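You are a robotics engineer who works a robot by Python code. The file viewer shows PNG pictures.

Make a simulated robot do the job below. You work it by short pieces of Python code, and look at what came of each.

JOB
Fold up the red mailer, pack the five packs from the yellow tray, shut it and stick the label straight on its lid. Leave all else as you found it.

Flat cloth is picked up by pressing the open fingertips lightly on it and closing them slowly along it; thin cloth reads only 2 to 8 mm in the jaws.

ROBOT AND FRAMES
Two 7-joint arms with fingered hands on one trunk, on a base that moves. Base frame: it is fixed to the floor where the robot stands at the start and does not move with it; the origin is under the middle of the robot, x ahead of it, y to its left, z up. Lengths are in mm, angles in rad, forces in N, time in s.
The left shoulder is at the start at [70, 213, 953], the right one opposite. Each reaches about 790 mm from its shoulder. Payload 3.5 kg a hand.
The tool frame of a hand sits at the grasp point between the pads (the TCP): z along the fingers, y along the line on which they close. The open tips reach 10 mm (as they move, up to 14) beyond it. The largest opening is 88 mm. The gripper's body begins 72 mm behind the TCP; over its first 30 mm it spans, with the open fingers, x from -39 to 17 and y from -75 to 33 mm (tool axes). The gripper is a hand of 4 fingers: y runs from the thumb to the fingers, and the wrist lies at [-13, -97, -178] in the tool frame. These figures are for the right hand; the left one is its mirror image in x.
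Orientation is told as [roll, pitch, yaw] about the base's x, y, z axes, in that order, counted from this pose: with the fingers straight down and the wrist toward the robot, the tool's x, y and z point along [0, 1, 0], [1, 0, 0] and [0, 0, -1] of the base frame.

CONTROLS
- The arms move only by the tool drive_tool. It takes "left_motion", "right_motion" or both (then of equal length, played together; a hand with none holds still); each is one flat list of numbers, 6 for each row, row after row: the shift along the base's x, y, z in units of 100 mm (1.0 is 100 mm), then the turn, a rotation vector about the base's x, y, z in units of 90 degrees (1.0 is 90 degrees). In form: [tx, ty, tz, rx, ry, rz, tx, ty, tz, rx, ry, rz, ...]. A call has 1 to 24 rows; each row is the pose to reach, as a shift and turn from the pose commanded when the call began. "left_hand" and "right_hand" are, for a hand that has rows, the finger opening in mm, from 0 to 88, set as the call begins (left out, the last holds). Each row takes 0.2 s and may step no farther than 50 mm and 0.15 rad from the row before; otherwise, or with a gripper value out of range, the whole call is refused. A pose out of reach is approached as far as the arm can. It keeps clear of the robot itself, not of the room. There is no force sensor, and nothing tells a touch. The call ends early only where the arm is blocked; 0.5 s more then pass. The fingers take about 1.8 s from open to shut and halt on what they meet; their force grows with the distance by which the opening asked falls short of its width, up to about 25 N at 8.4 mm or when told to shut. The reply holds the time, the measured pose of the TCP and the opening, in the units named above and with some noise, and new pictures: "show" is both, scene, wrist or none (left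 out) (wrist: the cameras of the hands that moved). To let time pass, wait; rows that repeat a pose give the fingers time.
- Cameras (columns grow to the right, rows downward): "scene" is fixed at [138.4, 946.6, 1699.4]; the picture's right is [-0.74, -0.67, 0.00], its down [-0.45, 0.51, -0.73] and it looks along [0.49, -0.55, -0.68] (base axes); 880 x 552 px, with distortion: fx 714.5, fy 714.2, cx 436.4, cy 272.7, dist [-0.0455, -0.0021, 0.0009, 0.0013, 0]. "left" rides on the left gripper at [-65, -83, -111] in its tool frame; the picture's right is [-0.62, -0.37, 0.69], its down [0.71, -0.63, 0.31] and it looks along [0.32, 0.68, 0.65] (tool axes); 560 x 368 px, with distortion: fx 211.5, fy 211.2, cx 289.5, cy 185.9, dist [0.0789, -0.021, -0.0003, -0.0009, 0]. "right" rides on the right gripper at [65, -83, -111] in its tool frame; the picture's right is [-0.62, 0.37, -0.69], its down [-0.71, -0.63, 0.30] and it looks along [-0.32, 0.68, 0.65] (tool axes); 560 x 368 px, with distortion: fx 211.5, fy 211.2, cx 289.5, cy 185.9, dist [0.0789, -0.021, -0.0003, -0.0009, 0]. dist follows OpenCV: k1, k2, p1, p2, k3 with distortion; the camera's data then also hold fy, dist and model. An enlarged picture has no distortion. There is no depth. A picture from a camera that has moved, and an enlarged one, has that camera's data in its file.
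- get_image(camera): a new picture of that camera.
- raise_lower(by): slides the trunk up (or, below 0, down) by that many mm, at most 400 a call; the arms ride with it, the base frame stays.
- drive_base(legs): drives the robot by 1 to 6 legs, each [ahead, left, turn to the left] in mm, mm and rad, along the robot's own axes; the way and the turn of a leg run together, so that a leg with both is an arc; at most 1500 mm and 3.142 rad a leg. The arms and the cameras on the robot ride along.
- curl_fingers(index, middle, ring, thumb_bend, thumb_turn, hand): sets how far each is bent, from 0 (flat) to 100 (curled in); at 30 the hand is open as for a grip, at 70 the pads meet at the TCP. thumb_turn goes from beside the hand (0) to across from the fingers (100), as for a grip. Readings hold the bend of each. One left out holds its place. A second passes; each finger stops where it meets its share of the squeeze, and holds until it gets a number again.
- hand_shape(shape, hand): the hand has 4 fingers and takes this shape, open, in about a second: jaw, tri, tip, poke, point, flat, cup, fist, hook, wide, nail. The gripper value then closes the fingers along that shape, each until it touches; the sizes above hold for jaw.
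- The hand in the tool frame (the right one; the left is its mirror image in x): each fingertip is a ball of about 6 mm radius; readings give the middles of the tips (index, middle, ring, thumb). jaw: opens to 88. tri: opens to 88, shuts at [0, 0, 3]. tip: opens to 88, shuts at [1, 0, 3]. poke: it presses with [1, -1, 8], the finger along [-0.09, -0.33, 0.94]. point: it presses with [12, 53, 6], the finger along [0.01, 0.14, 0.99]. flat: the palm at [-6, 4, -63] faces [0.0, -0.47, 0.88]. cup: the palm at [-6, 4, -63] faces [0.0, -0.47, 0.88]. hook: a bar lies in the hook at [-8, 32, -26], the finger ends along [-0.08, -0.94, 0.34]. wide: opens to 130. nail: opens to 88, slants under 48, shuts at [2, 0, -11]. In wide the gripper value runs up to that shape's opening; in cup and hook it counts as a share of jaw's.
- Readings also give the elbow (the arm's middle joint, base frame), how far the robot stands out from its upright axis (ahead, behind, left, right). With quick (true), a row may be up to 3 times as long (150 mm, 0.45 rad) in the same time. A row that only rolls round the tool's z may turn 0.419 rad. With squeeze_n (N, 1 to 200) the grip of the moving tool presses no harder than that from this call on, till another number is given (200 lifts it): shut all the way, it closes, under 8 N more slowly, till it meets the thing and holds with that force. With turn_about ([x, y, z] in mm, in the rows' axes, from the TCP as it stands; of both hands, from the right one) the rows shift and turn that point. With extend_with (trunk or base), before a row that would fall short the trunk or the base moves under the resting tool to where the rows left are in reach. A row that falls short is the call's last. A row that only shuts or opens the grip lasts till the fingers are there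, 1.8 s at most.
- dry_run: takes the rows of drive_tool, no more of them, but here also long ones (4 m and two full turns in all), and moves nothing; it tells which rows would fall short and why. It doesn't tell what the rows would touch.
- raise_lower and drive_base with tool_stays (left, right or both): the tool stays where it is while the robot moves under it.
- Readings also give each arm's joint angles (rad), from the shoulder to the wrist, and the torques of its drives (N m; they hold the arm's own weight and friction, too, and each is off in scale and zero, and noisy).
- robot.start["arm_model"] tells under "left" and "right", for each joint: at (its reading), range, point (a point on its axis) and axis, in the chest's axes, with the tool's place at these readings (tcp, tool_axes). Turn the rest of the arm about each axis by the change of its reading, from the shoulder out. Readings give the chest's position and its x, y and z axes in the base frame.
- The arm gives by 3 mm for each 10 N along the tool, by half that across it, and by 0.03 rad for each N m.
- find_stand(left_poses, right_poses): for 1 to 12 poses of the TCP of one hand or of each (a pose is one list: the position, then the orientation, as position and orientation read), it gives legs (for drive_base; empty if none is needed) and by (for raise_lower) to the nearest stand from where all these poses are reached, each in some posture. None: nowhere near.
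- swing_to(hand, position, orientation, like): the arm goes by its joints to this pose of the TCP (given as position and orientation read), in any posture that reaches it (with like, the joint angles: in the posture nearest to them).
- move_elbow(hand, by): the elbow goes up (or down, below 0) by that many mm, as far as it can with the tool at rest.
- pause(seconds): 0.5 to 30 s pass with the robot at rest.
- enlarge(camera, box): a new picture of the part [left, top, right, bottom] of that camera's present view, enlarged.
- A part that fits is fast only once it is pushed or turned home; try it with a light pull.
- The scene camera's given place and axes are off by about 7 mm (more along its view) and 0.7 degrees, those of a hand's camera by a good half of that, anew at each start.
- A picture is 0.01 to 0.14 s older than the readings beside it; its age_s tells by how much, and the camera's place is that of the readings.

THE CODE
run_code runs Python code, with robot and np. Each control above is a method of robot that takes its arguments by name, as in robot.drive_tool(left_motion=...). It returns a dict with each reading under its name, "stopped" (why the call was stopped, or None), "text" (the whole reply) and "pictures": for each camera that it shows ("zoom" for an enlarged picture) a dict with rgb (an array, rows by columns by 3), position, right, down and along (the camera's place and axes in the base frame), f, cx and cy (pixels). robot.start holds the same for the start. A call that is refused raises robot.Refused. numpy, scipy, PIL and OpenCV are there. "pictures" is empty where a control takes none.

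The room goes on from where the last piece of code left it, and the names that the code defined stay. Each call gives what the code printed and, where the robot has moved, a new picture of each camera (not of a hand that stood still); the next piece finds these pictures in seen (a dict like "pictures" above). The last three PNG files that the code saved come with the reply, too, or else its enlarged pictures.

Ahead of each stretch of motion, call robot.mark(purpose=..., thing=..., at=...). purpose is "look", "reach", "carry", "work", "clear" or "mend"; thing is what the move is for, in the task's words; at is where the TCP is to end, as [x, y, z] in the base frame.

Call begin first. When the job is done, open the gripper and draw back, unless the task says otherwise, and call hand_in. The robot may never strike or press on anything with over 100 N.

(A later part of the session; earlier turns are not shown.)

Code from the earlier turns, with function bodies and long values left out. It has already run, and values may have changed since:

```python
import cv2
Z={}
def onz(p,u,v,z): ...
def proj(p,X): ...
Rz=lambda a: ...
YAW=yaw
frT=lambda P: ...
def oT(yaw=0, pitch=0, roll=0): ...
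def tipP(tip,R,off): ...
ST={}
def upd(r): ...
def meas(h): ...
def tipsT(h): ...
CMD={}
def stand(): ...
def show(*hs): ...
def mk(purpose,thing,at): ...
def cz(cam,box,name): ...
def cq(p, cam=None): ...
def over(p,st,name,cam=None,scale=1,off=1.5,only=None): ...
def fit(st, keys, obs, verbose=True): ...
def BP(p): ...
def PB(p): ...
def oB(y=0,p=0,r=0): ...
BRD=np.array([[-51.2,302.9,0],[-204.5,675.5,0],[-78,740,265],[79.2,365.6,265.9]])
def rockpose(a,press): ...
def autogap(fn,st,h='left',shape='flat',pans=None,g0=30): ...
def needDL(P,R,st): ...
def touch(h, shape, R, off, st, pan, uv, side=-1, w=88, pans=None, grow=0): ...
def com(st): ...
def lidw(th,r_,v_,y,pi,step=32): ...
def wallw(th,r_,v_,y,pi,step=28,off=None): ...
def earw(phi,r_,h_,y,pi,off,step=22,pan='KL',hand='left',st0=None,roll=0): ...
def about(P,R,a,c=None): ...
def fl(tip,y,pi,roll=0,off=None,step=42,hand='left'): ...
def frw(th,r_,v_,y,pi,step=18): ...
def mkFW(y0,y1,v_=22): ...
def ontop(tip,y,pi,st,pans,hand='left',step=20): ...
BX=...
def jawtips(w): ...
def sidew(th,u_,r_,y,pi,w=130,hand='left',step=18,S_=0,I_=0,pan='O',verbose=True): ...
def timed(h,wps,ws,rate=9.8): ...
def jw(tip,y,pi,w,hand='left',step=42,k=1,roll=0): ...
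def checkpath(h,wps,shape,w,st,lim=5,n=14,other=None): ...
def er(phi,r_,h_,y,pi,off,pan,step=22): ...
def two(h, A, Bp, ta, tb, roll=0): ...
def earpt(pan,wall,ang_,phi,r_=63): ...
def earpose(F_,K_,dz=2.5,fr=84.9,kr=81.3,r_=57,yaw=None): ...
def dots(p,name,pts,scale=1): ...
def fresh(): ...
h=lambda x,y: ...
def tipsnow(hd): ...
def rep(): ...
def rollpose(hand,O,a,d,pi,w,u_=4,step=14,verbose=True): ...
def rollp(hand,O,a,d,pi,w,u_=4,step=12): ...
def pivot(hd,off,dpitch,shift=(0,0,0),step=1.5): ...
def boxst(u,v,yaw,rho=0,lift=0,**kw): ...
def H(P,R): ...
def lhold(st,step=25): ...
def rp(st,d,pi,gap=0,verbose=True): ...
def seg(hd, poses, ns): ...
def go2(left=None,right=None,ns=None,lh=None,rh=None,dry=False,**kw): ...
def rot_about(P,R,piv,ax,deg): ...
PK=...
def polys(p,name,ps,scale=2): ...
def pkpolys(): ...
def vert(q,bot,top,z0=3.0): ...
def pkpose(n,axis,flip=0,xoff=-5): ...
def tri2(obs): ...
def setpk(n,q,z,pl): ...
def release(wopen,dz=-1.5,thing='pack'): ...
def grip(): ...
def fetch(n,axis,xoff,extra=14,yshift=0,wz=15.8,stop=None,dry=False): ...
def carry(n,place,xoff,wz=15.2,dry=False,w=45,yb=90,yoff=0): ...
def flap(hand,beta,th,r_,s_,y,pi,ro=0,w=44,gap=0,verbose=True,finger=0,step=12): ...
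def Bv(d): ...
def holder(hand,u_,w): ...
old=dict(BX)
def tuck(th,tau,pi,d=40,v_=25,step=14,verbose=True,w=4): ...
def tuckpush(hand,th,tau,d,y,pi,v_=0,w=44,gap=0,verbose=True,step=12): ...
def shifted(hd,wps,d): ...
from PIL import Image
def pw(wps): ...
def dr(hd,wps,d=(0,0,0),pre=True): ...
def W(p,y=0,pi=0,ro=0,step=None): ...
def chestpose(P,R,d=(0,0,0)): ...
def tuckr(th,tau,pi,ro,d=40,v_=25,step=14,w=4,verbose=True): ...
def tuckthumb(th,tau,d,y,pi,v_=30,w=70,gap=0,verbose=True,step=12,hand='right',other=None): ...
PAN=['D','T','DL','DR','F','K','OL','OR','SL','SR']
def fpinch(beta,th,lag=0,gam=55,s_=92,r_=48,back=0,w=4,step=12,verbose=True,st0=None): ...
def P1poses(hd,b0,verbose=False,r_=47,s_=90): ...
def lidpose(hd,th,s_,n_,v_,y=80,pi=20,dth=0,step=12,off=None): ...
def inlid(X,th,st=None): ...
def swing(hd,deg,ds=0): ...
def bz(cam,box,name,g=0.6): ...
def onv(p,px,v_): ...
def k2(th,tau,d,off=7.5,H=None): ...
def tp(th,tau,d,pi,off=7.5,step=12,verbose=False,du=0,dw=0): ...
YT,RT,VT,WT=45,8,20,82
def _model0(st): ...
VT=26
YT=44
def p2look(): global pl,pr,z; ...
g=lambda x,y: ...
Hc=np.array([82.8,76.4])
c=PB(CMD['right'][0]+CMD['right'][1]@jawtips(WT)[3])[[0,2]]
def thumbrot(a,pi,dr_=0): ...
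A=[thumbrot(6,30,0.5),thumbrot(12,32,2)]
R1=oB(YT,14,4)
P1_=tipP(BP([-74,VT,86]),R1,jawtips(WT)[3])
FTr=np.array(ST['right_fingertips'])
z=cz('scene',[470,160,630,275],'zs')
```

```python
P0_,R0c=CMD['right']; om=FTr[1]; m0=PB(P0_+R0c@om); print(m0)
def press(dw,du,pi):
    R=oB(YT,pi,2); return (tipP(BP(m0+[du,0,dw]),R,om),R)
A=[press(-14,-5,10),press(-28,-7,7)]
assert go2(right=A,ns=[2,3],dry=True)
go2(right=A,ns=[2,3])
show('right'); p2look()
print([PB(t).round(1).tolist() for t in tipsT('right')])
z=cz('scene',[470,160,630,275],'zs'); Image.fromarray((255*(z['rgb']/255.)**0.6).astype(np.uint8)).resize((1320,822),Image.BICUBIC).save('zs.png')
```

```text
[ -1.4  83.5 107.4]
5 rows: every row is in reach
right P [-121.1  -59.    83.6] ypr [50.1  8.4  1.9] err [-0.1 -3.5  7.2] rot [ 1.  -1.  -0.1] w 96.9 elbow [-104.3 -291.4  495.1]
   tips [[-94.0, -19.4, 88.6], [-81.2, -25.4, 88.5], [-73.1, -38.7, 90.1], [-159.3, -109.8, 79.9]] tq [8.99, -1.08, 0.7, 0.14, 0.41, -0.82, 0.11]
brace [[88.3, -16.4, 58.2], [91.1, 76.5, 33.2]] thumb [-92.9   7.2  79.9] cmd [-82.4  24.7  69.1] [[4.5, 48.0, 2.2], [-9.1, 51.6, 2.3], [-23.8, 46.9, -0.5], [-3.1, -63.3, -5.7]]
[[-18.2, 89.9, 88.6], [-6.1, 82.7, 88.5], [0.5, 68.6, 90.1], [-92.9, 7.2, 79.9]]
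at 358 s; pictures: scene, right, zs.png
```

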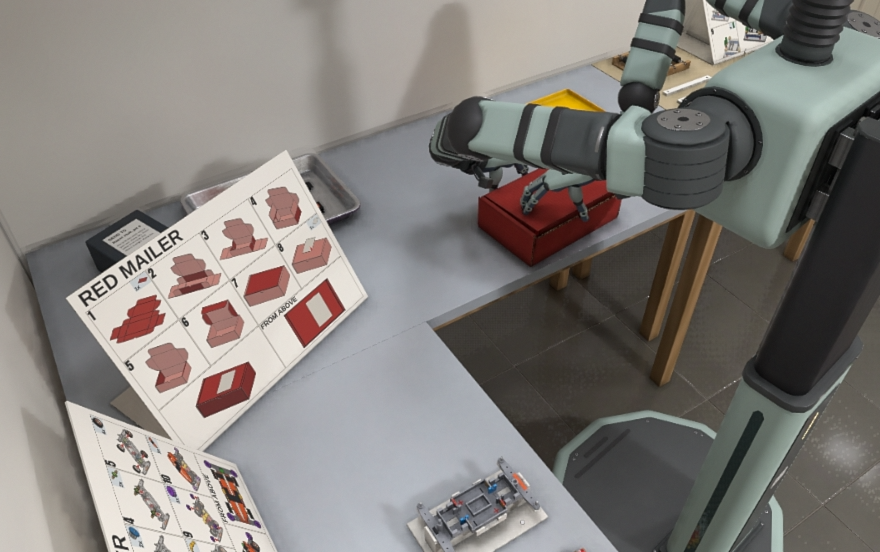

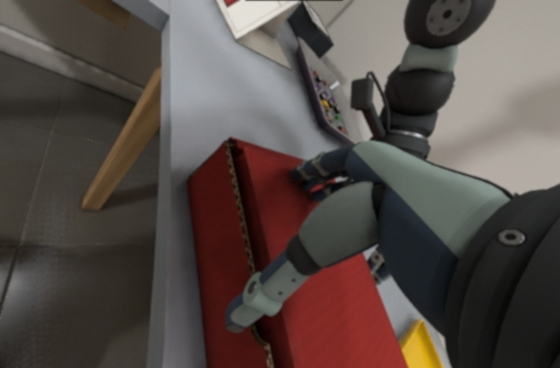

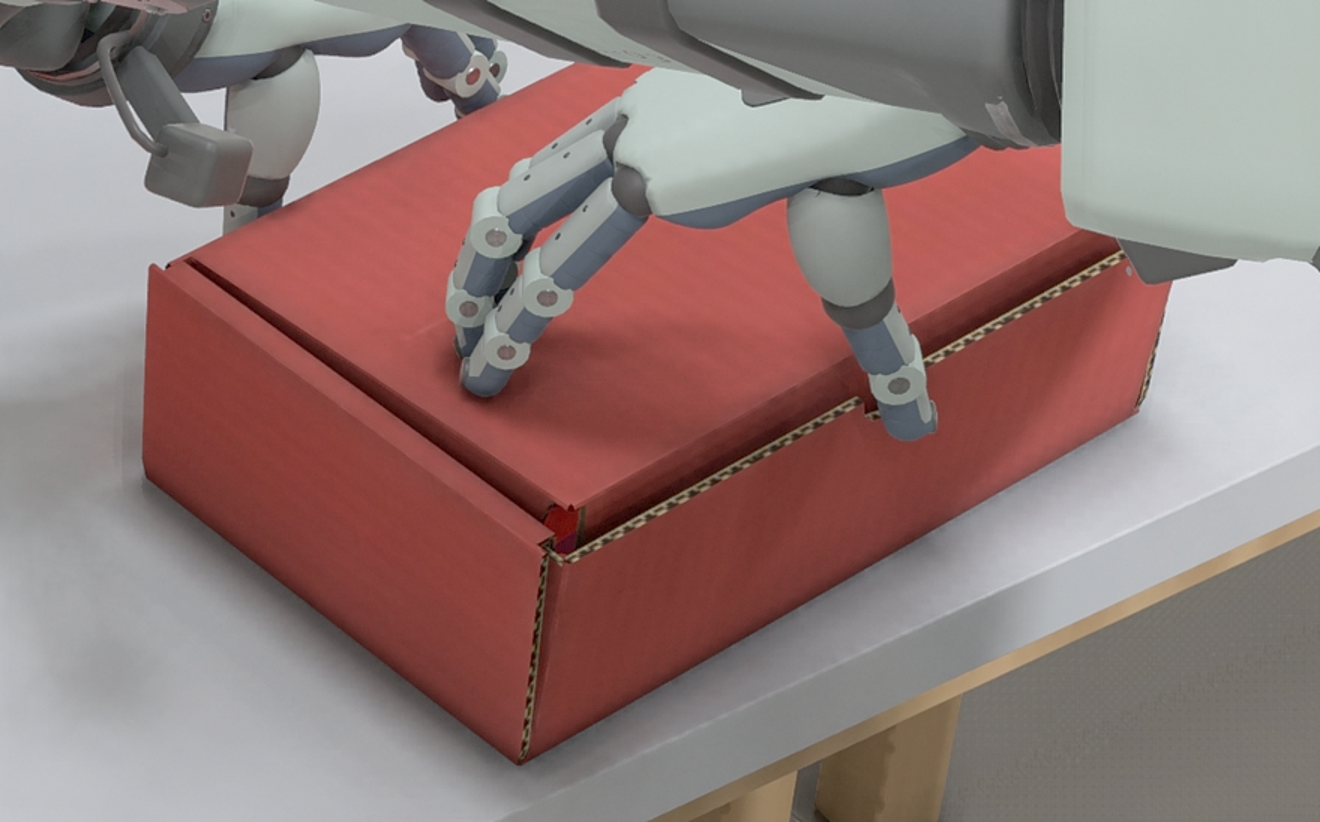

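```python
obs=[(z,'base',(-82,120,-1.5),g(521,765)),(z,'base',(79.5,120.5,-1.5),g(144,476)),(z,'K',(152,120,-1.5),g(152,264)),(z,'base',(-82,-120,-1.5),g(1140,411)),(z,'F',(-154,117,0),g(563,558)),(z,'D',(301.3,109.5,0),g(570,508))]
s=fit(dict(BX,D=86,T=87),['u','v','yaw','D'],obs)
over(z,s,'zo',cam='scene',only=PAN)
a2=bz('right',[170,120,320,220],'a2')
```

```text
{'u': -57.0, 'v': -106.2, 'yaw': 6.6, 'F': 87.5, 'K': 90.7, 'D': 87.6, 'DL': 90, 'roll': 0, 'KL': 90, 'T': 87, 'tilt': 0, 'FL': 90, 'OL': 90, 'SL': 90, 'IL': 90, 'FR': 90, 'KR': 90, 'OR': 90, 'SR': 90, 'IR': 90, 'DR': 90, 'w': 0} 
res mm [[3.6, 2.0], [-1.6, -1.0], [-0.7, -0.9], [0.4, 1.0], [0.2, -1.3], [-1.9, -0.2]]
at 358 s; pictures: zo.png, a2.png
```

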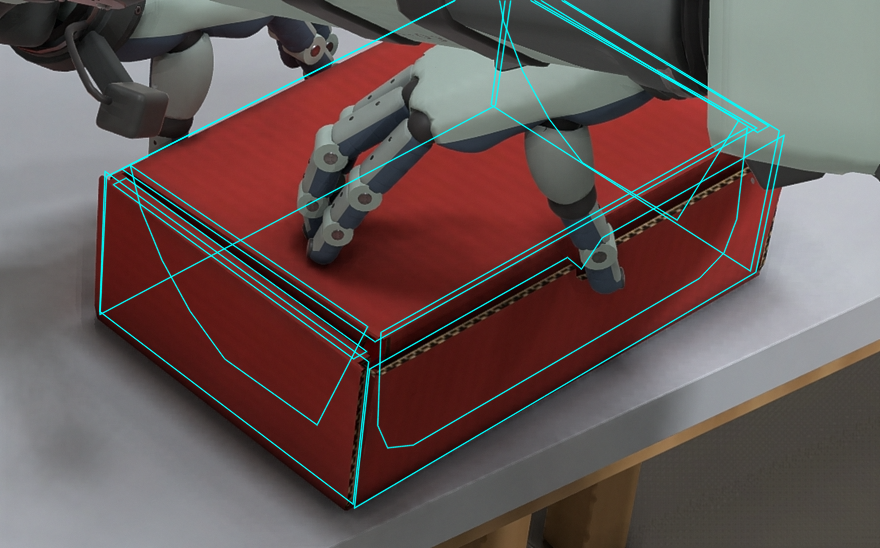

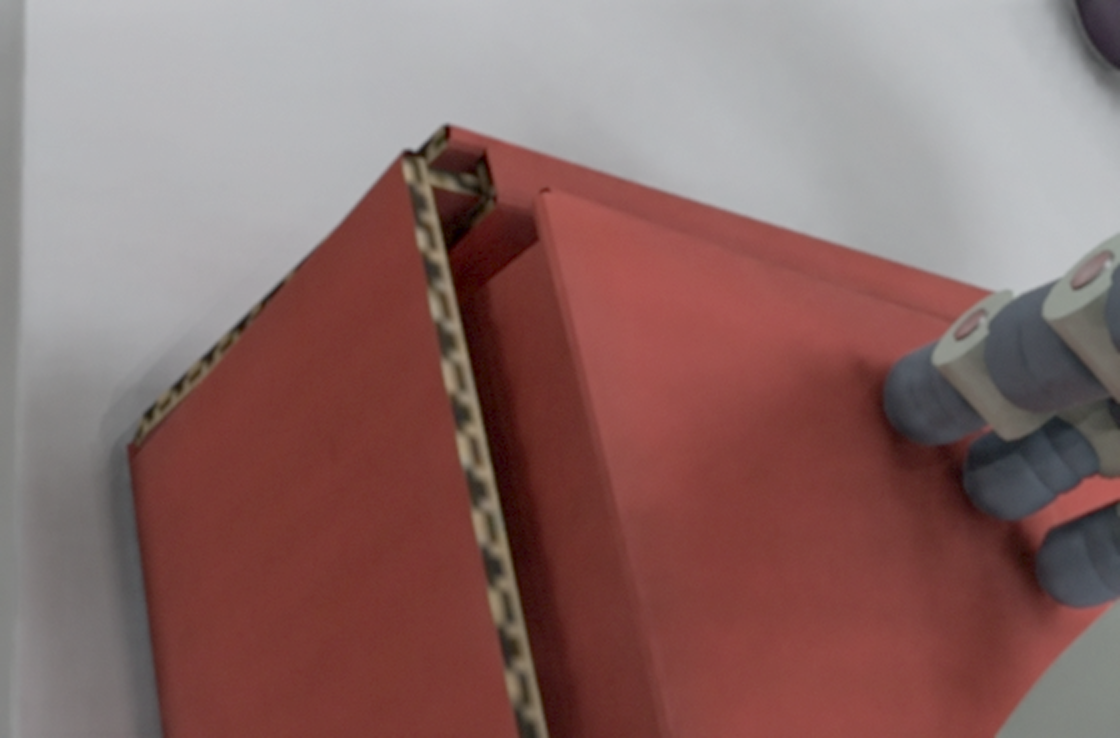

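```python
A=[press(-34,-7,7)]
go2(right=A,ns=[3])
show('right'); p2look()
print([PB(t).round(1).tolist() for t in tipsT('right')])
z=cz('scene',[470,160,630,275],'zs'); Image.fromarray((255*(z['rgb']/255.)**0.6).astype(np.uint8)).resize((1320,822),Image.BICUBIC).save('zs.png')
a2=bz('right',[170,120,320,220],'a2')
```

```text
right P [-120.2  -56.7   80.6] ypr [50.1  9.3  2. ] err [ 0.8 -1.2 10.2] rot [ 1.8 -1.5 -0.1] w 97.5 elbow [-106.3 -288.8  492.8]
   tips [[-92.9, -16.0, 86.3], [-80.9, -25.7, 87.2], [-72.2, -36.5, 87.9], [-158.3, -107.5, 75.8]] tq [6.21, -2.21, -1.29, -0.46, 0.99, -1.79, 0.0]
brace [[88.7, -17.6, 57.8], [90.3, 76.2, 34.3]] thumb [-91.6   9.4  75.8] cmd [-82.4  24.7  63.1] [[5.1, 49.0, 2.5], [-10.2, 49.4, 1.1], [-23.8, 46.9, -0.5], [-3.1, -63.3, -5.7]]
[[-16.7, 93.2, 86.3], [-5.9, 82.3, 87.2], [1.7, 70.7, 87.9], [-91.6, 9.4, 75.8]]
at 359 s; pictures: scene, zs.png, a2.png
```

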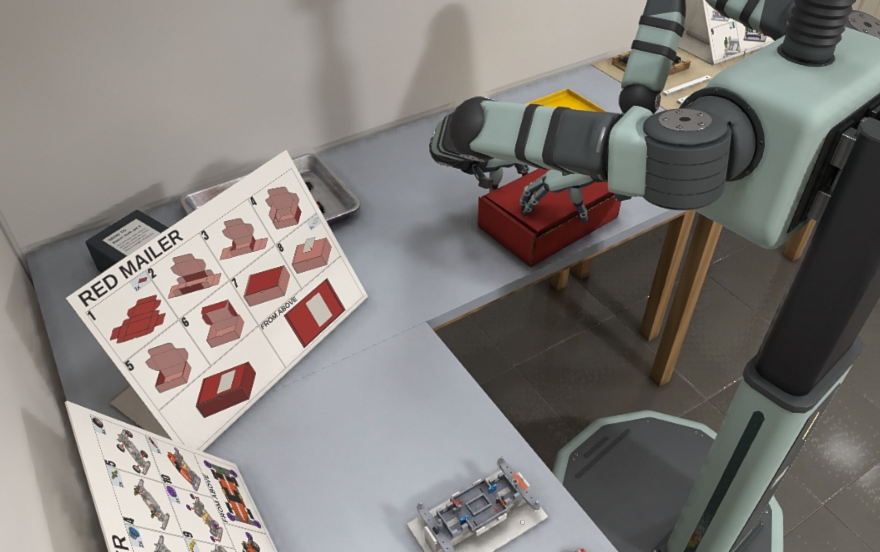

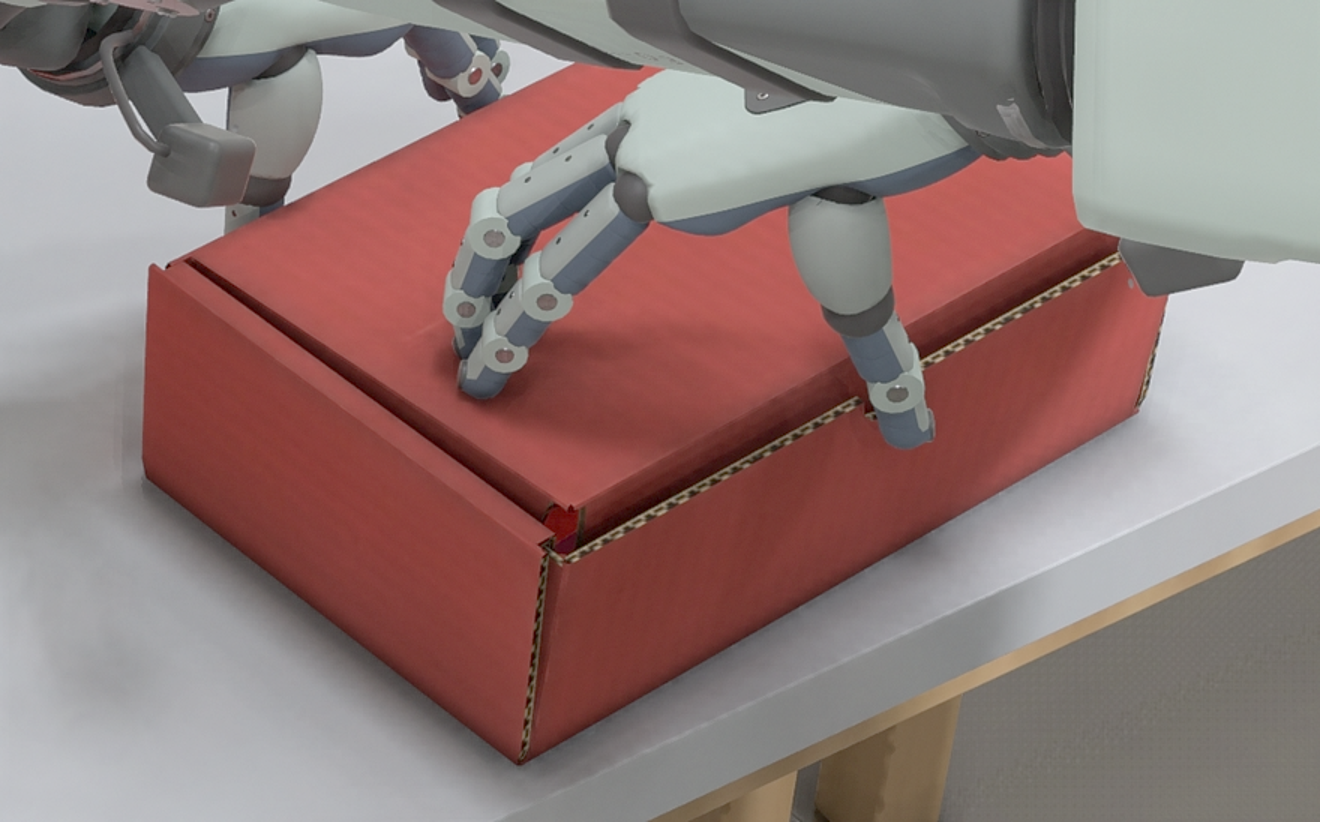

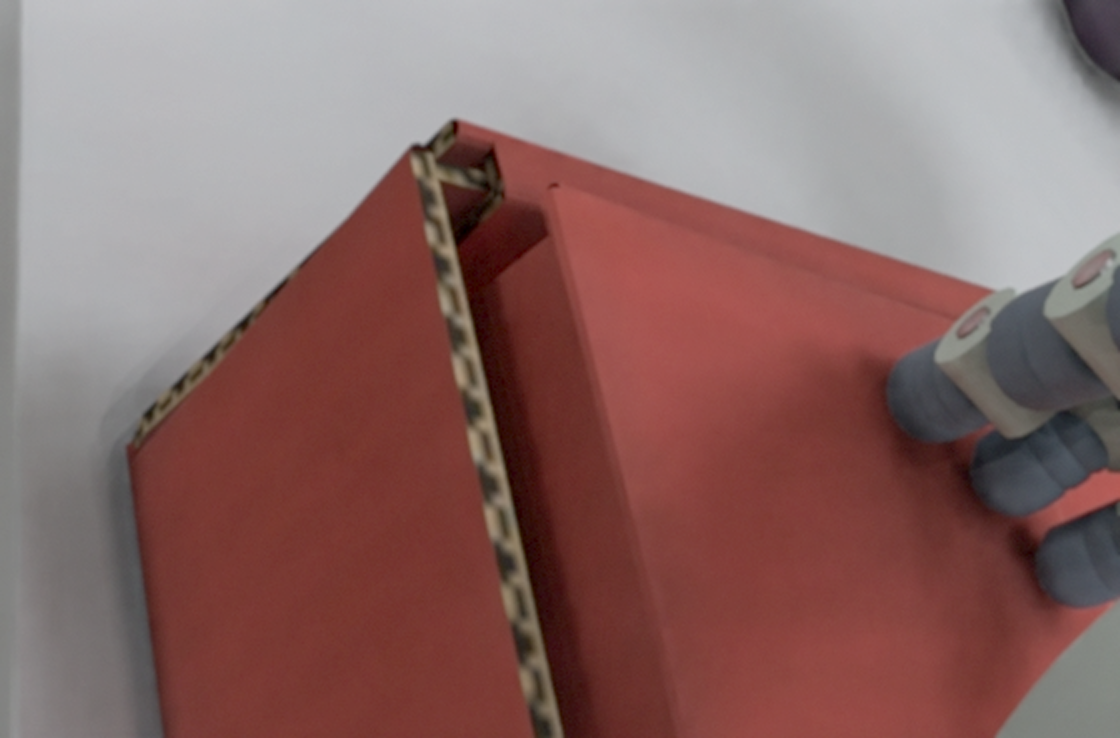

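```python
for n,pa,pb in [('lid corner',(570,508),(554,186)),('front top',(563,558),(419,150)),('side top',(545,546),(455,122)),('front bottom',(521,765),(129,448))]:
    X=tri2([(z,g(*pa)),(a2,h(*pb))]); print(n,PB(X[0]).round(1),X[1])
print(list(Z.keys()))
import types
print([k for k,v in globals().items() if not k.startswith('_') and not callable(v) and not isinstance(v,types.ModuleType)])
import glob,os; print(sorted(glob.glob('*.png'),key=os.path.getmtime))
```

```text
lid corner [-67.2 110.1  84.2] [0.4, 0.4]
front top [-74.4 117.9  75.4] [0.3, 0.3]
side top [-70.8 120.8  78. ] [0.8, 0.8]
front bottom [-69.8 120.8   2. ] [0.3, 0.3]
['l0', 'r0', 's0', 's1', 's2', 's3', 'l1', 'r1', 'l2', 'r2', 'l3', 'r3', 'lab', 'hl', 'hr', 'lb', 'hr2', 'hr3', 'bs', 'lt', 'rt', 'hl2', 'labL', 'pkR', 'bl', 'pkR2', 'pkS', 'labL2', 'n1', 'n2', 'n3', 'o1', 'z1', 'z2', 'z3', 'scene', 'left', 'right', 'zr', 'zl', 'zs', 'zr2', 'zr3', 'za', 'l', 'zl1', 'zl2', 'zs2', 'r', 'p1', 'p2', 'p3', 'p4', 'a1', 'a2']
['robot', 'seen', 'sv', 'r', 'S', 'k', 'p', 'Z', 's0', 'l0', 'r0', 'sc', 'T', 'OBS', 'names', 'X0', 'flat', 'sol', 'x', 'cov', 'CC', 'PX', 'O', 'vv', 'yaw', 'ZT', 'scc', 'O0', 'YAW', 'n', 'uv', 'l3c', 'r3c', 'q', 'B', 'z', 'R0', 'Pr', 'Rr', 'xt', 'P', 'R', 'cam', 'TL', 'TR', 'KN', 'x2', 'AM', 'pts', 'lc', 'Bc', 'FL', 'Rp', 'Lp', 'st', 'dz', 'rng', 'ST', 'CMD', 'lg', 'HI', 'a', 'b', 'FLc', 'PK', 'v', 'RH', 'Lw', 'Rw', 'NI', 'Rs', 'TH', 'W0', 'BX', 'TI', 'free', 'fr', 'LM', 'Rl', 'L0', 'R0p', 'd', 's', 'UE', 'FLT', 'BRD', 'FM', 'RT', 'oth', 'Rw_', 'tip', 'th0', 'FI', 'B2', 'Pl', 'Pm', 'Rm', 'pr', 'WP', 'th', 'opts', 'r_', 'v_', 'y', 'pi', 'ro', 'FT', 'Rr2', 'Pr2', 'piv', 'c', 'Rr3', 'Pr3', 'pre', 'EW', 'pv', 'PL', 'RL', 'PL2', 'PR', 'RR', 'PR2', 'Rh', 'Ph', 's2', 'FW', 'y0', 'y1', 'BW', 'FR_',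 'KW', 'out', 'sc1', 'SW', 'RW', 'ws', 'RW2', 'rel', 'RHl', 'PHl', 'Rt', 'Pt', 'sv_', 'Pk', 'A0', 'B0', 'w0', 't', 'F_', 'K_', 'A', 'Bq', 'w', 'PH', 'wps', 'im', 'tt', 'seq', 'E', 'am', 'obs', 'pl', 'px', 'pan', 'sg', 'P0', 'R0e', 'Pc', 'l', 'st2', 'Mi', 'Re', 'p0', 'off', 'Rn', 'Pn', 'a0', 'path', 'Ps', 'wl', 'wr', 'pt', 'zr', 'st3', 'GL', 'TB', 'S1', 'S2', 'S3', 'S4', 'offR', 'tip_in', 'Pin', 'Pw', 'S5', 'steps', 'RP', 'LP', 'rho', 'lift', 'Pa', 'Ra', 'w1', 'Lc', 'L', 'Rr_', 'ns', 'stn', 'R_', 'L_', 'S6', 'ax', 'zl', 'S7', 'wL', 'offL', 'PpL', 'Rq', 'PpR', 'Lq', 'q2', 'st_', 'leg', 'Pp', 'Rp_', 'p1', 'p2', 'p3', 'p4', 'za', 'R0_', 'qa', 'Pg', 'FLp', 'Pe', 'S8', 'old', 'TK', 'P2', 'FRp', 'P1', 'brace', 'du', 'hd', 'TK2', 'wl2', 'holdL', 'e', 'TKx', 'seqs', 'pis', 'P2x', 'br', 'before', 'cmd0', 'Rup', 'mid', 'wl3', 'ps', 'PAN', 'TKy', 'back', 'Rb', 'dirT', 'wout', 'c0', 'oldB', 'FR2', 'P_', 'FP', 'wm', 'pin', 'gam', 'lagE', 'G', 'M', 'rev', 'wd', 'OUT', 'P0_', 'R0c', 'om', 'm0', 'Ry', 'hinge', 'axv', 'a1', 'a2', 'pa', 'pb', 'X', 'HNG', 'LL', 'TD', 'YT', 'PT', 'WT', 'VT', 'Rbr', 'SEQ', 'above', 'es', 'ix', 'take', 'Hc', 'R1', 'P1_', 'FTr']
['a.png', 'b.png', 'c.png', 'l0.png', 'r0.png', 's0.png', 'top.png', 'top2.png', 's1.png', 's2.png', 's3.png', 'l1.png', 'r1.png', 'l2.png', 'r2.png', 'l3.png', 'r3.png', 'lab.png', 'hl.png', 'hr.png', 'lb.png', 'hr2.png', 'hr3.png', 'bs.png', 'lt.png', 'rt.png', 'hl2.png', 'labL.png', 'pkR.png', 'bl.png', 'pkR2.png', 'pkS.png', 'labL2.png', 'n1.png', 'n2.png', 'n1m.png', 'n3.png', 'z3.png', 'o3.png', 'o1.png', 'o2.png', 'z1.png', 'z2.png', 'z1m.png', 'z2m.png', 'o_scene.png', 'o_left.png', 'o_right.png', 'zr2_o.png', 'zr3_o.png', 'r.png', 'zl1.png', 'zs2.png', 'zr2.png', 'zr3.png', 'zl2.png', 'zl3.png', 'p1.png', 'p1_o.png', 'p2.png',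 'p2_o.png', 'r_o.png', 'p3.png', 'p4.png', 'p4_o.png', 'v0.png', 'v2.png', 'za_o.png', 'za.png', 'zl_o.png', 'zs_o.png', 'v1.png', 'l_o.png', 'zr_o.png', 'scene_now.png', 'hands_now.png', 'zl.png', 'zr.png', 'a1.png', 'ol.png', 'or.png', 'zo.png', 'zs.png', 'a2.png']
at 359 s; pictures: none, as the robot has not moved
```

```python
print(PK)
print(pk if 'pk' in globals() else '')
for k in ['p4','za','zl','zr']: print(k,Z[k]['cam'] if 'cam' in Z[k] else None,Z[k]['rgb'].shape,cq(Z[k])['position'].round(0))
print(old if not isinstance(old,np.ndarray) else old.shape)
```

```text
{'blue': ([(np.float64(243.6), np.float64(-257.6)), (np.float64(282.8), np.float64(-309.6)), (np.float64(239.6), np.float64(-342.4)), (np.float64(200.5), np.float64(-291.3))], 15.3), 'green': ([(np.float64(284.3), np.float64(-383.1)), (np.float64(301.5), np.float64(-424.5)), (np.float64(246.6), np.float64(-443.7)), (np.float64(230.8), np.float64(-403.8))], 15.3), 'black': ([(np.float64(141.3), np.float64(-297.5)), (np.float64(173.1), np.float64(-292.4)), (np.float64(180.9), np.float64(-348.1)), (np.float64(148.8), np.float64(-352.2))], 18.7), 'orange': ([(np.float64(153.4), np.float64(-370.3)), (np.float64(204.1), np.float64(-367.1)), (np.float64(205.4), np.float64(-392.9)), (np.float64(155.9), np.float64(-396.1))], 21), 'purple': ([(np.float64(207.3), np.float64(-408.5)), (np.float64(213.3), np.float64(-451.9)), (np.float64(168.9), np.float64(-458.2)), (np.float64(162.8), np.float64(-414.8))], 15.7)}

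p4 right (369, 560, 3) [  93. -377.  167.]
za right (369, 560, 3) [ 121. -474.  129.]
zl left (369, 560, 3) [-201.  142.  102.]
zr right (369, 560, 3) [-152. -373.  107.]
{'u': -17.3, 'v': -82.3, 'yaw': 3.8, 'F': 87.5, 'K': 90.7, 'D': -3.6, 'DL': 7, 'roll': 0, 'KL': 90, 'T': 0.0, 'tilt': 0, 'FL': 90, 'OL': 90, 'SL': 90, 'IL': 90, 'FR': 90, 'KR': 90, 'OR': 90, 'SR': 90, 'IR': 90, 'DR': 0.3, 'w': 0}
at 359 s; pictures: none, as the robot has not moved
```

View /tmp/p4_o.png

```text
The path /tmp/p4_o.png does not exist. Please provide a valid path.
```

```python
pr=robot.get_image(camera='right')['pictures']['right']; pr['cam']='right'
pl=robot.get_image(camera='left')['pictures']['left']; pl['cam']='left'
def oldcam(p,hd,P,yp):
    q=dict(p); Pn,Rn=meas(hd); Ro=oT(*yp); W_=Rz(YAW); Q=W_@Ro@Rn.T@W_.T
    q['position']=frT(np.array(P,float))+Q@(np.array(p['position'])-frT(Pn))
    for k in('right','down','along'): q[k]=Q@np.array(p[k])
    return q
def rel(st,X): return (np.array(X)-[st['u'],st['v'],0])@Rz(np.radians(st['yaw']))
# t=339, right camera
c=oldcam(pr,'right',(-114.1,-52.4,205.7),(49.9,5.2,1.7)); st=dict(u=-66.2,v=-106.9,yaw=6.2)
f=lambda c,px,z_: rel(st,onz(cq(c),*h(*px),z_)).round(1)
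print('339 purple back-left',f(c,(366,480),16.5),'back-right',f(c,(378,553),16.5),'left edge',f(c,(308,490),16.5),'right edge',f(c,(310,572),16.5))
print('    black back-left',f(c,(382,566),19.5),'back-right',f(c,(397,670),19.5),'front wall top-left',f(c,(298,402),75.3),'front wall top',f(c,(308,640),75.3),'front bottom-left',f(c,(264,440),1),'inner left top',f(c,(380,412),77.5))
# t=327
st=dict(u=-55.5,v=-103.5,yaw=4.9)
c=oldcam(pl,'left',(-15.8,70.4,173.5),(-76.2,20.4,3.2))
print('327 L purple',f(c,(870,325),16.5),f(c,(940,270),16.5),'black',f(c,(818,280),19.5),f(c,(858,250),19.5),f(c,(908,278),19.5),'blue',f(c,(753,382),16),f(c,(838,340),16),'wall',f(c,(1040,246),75.3),f(c,(790,138),75.3),'orange',f(c,(775,262),21.8),f(c,(830,210),21.8))
c=oldcam(pr,'right',(11,-268.1,174.6),(86.3,20.7,-2.8))
print('327 R purple',f(c,(290,222),16.5),f(c,(318,203),16.5),f(c,(360,238),16.5),'black',f(c,(248,268),19.5),f(c,(293,233),19.5),'wall',f(c,(110,230),75.3),f(c,(368,134),75.3),'blue',f(c,(358,292),16),f(c,(397,268),16),f(c,(448,322),16))
```

```text
339 purple back-left [-29.6  85.1  16.5] back-right [-26.1  39.   16.5] left edge [-61.8  83.9  16.5] right edge [-62.5  38.7  16.5]
    black back-left [-25.7  31.   19.5] back-right [-22.  -25.9  19.5] front wall top-left [-82.  118.1  75.3] front wall top [-81.9  11.4  75.3] front bottom-left [-78.2 120.2   1. ] inner left top [-44.2 111.5  77.5]
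327 L purple [-29.3  41.3  16.5] [-72.1  38.7  16.5] black [-27.9 -22.9  19.5] [-57.2 -19.6  19.5] [-60.1  31.6  19.5] blue [50.8 16.8 16. ] [-10.9  34.8  16. ] wall [-84.2 118.6  75.3] [ -84.6 -110.7   75.3] orange [-15.7 -77.4  21.8] [-67.6 -78.4  21.8]
327 R purple [-72.5  37.5  16.5] [-74.1  81.2  16.5] [-38.2  86.1  16.5] black [-62.3 -29.3  19.5] [-65.5  25.9  19.5] wall [ -86.6 -118.7   75.3] [-86.1 113.   75.3] blue [-11.8  27.9  16. ] [-2.4 92.9 16. ] [61.9 85.7 16. ]
at 359 s; pictures: none, as the robot has not moved
```

```python
A=[press(-6,-7,7)]
mk('clear','lid of the red mailer',A[0][0])
go2(right=A,ns=[2])
show('right'); p2look()
print([PB(t).round(1).tolist() for t in tipsT('right')])
z=cz('scene',[470,160,630,275],'zs'); Image.fromarray((255*(z['rgb']/255.)**0.6).astype(np.uint8)).resize((1320,822),Image.BICUBIC).save('zs.png')
```

```text
right P [-121.6  -56.4   99.8] ypr [50.6  6.8  2.2] err [-0.6 -0.8  1.4] rot [0.  0.3 0.4] w 96.7 elbow [-108.3 -295.4  517.3]
   tips [[-95.4, -15.9, 103.3], [-85.2, -25.5, 102.4], [-73.7, -35.4, 104.9], [-160.2, -107.7, 97.2]] tq [13.1, -0.07, 3.29, -0.61, -0.53, 0.5, 0.11]
brace [[88.7, -14.5, 57.2], [88.9, 77.9, 34.3]] thumb [-93.5   9.3  97.2] cmd [-82.4  24.7  91.1] [[5.3, 48.0, 2.4], [-8.7, 46.9, 2.7], [-23.8, 46.9, -0.5], [-2.6, -64.0, -5.1]]
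[[-19.2, 93.6, 103.3], [-10.1, 82.9, 102.4], [0.3, 71.9, 104.9], [-93.5, 9.3, 97.2]]
at 360 s; pictures: scene, right, left, zs.png
```

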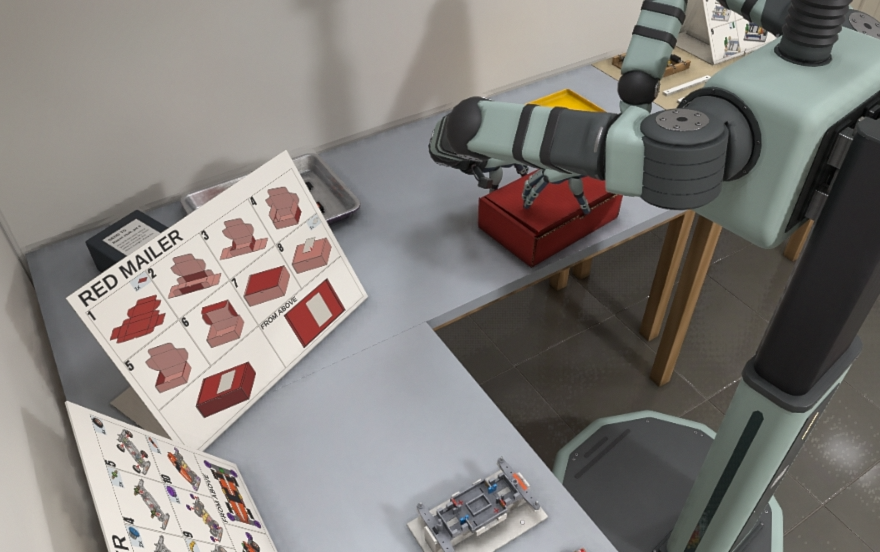

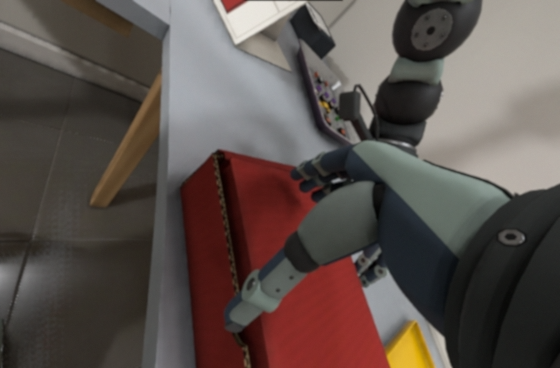

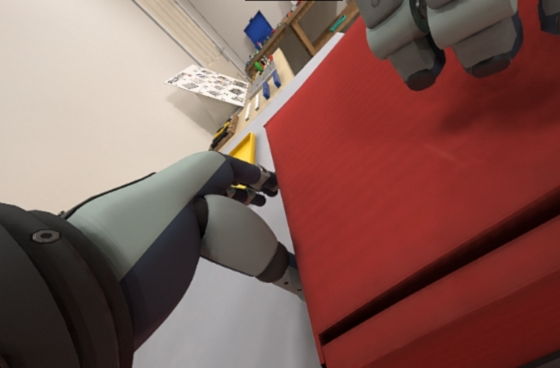

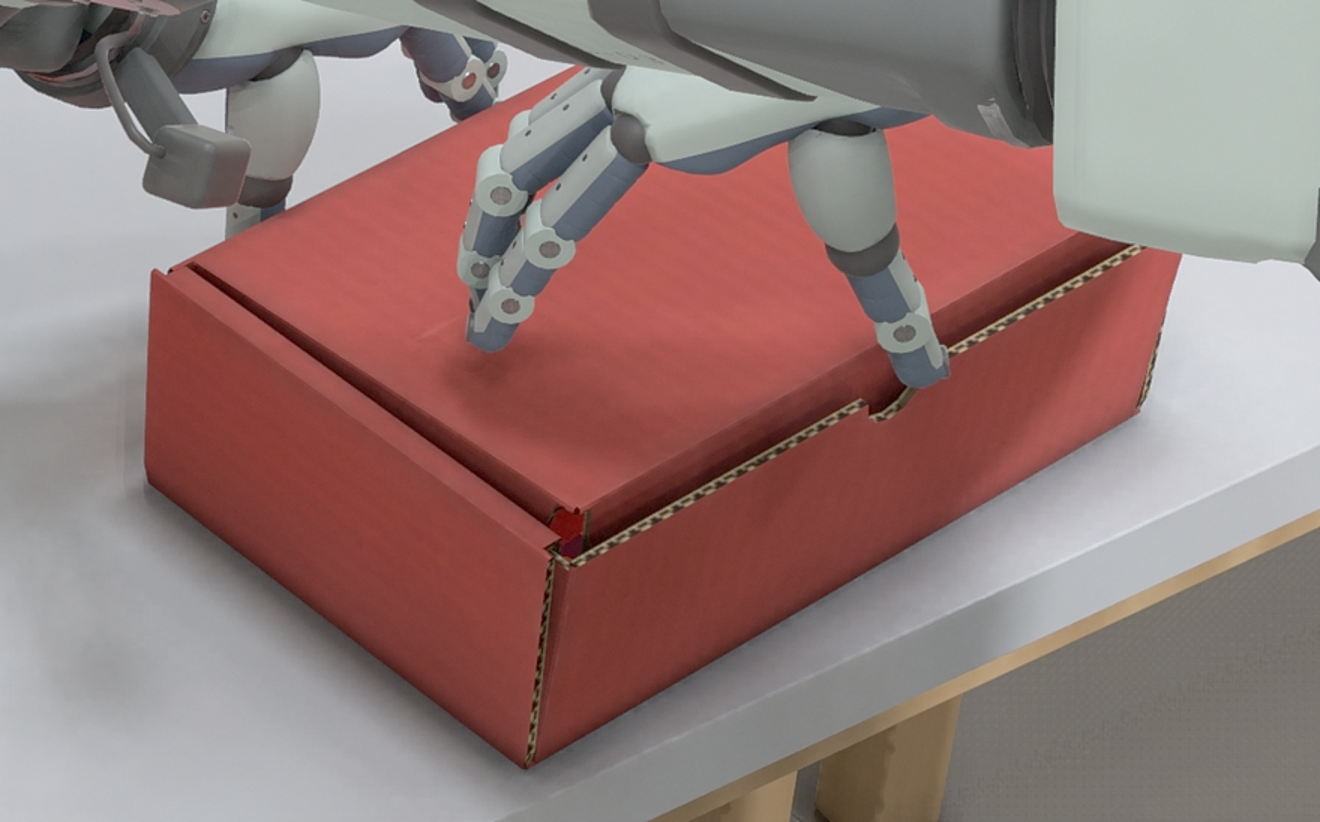

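```python
Image.fromarray(Z['labL']['rgb']).resize((1120,738),Image.BICUBIC).save('v0.png')
Image.fromarray(Z['labL2']['rgb']).resize((1120,738),Image.BICUBIC).save('v1.png')
z1=cz('scene',[60,190,200,280],'v2')
print(cq(Z['labL'])['position'].round(0),cq(Z['labL2'])['position'].round(0))
```

```text
[-48. 115. 525.] [-48. 115. 525.]
at 360 s; pictures: v0.png, v1.png, v2.png
```

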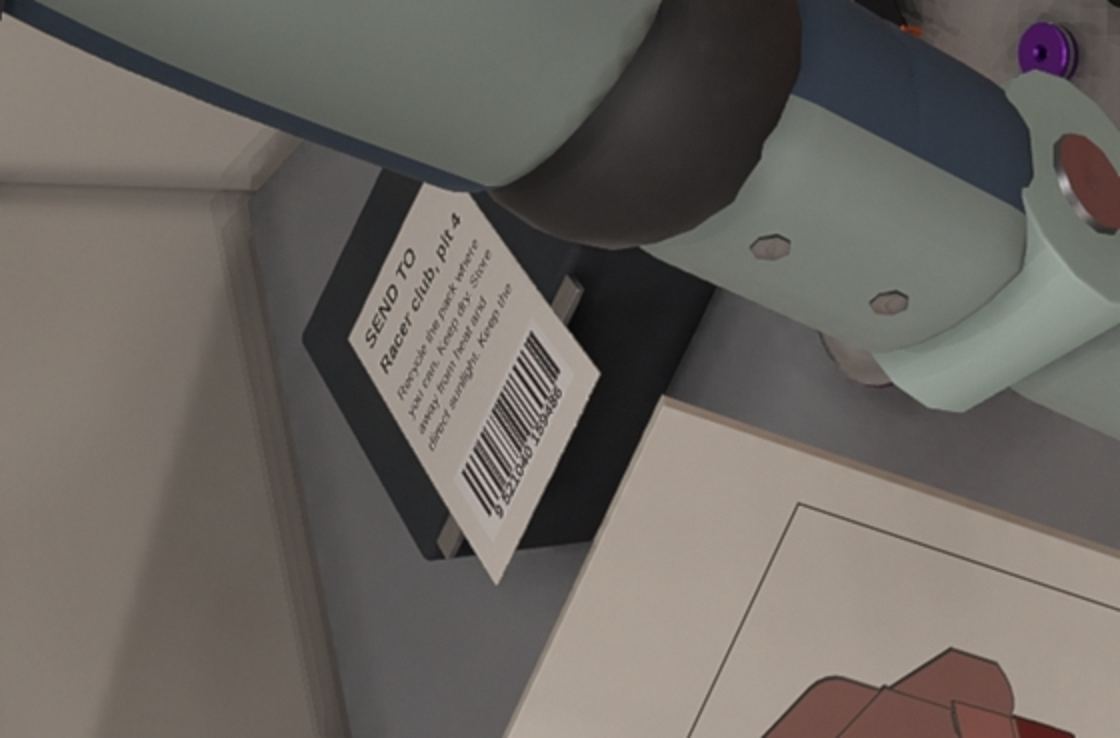

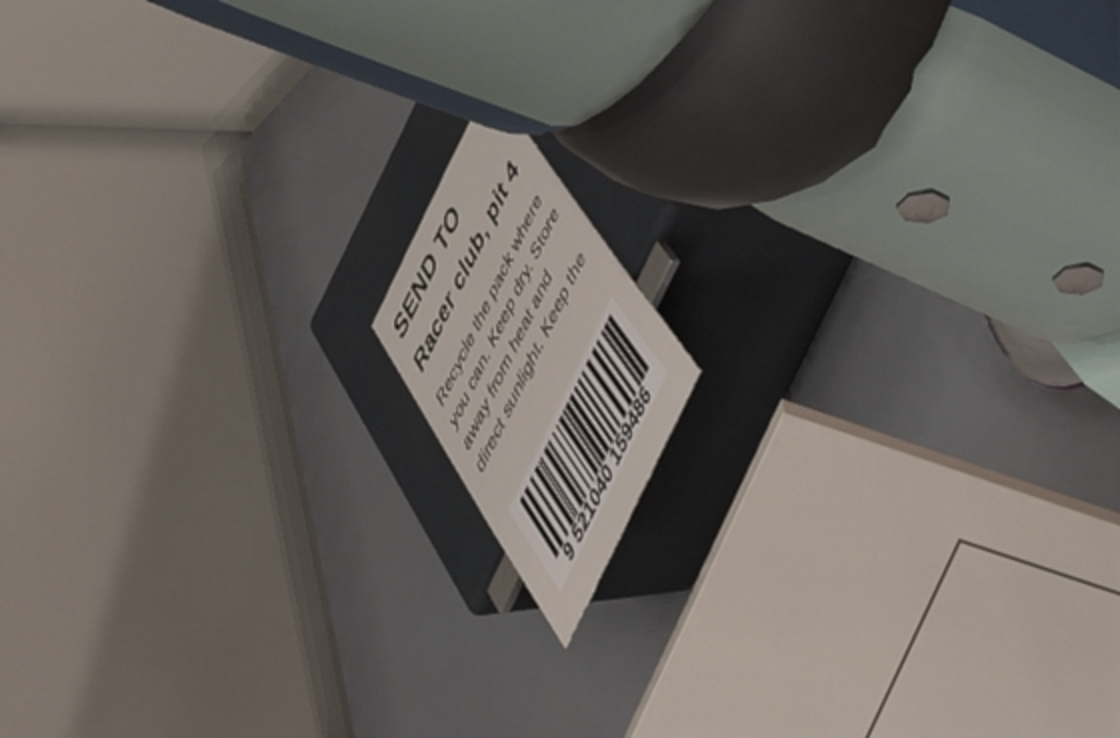

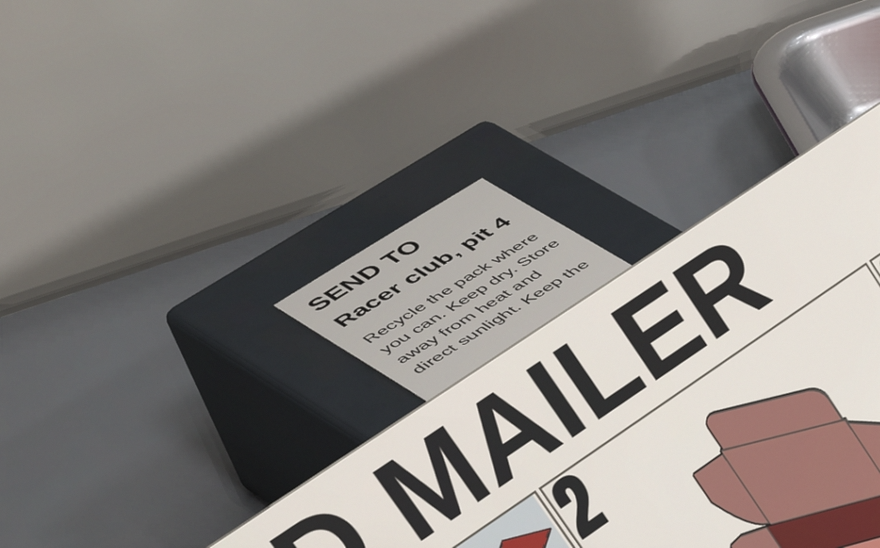

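```python
ps=robot.get_image(camera='scene')['pictures']['scene']; ps['cam']='scene'; q=cq(ps)
im=cv2.resize(ps['rgb'],None,fx=1.6,fy=1.6,interpolation=cv2.INTER_CUBIC)
def dl(P,col):
    uv=(proj(q,np.array(P,float))+0.5)*1.6-0.5
    for a,b in zip(uv[:-1],uv[1:]): cv2.line(im,tuple(a.astype(int).tolist()),tuple(b.astype(int).tolist()),col,1,cv2.LINE_AA)
su,sv_,sh,_=stand(); Rb_=Rz(np.radians(sh)); o=np.array([su,sv_,0])
an=np.linspace(0,2*np.pi,49)
for zz,col in((-779,(255,255,0)),(-600,(0,255,255))):
    dl(o+np.c_[265*np.cos(an),265*np.sin(an),zz+0*an],col)
for zz in(-600,0,300):
    dl([o+Rb_@[x,y,zz] for x,y in[(-50,70),(-200,70),(-200,-70),(-50,-70),(-50,70)]],(255,0,255))
dl([o+[0,0,-779],o+[0,0,500]],(255,0,0))
dl(list(BRD)+[BRD[0]],(0,255,0))
for L_ in[(-120,286),(-125,-570)]: dl([[*L_,-779],[*L_,0]],(255,128,0))
Image.fromarray(im).save('v0.png')
print(ST['stands out'],BRD)
zz=cz('right',[150,0,330,120],'v1'); Image.fromarray(zz['rgb']).resize((1120,738),Image.BICUBIC).save('v1.png')
```

```text
[606.0, 265.0, 351.0, 275.0] [[ -51.2  302.9    0. ]
 [-204.5  675.5    0. ]
 [ -78.   740.   265. ]
 [  79.2  365.6  265.9]]
at 360 s; pictures: v0.png, v1.png
```

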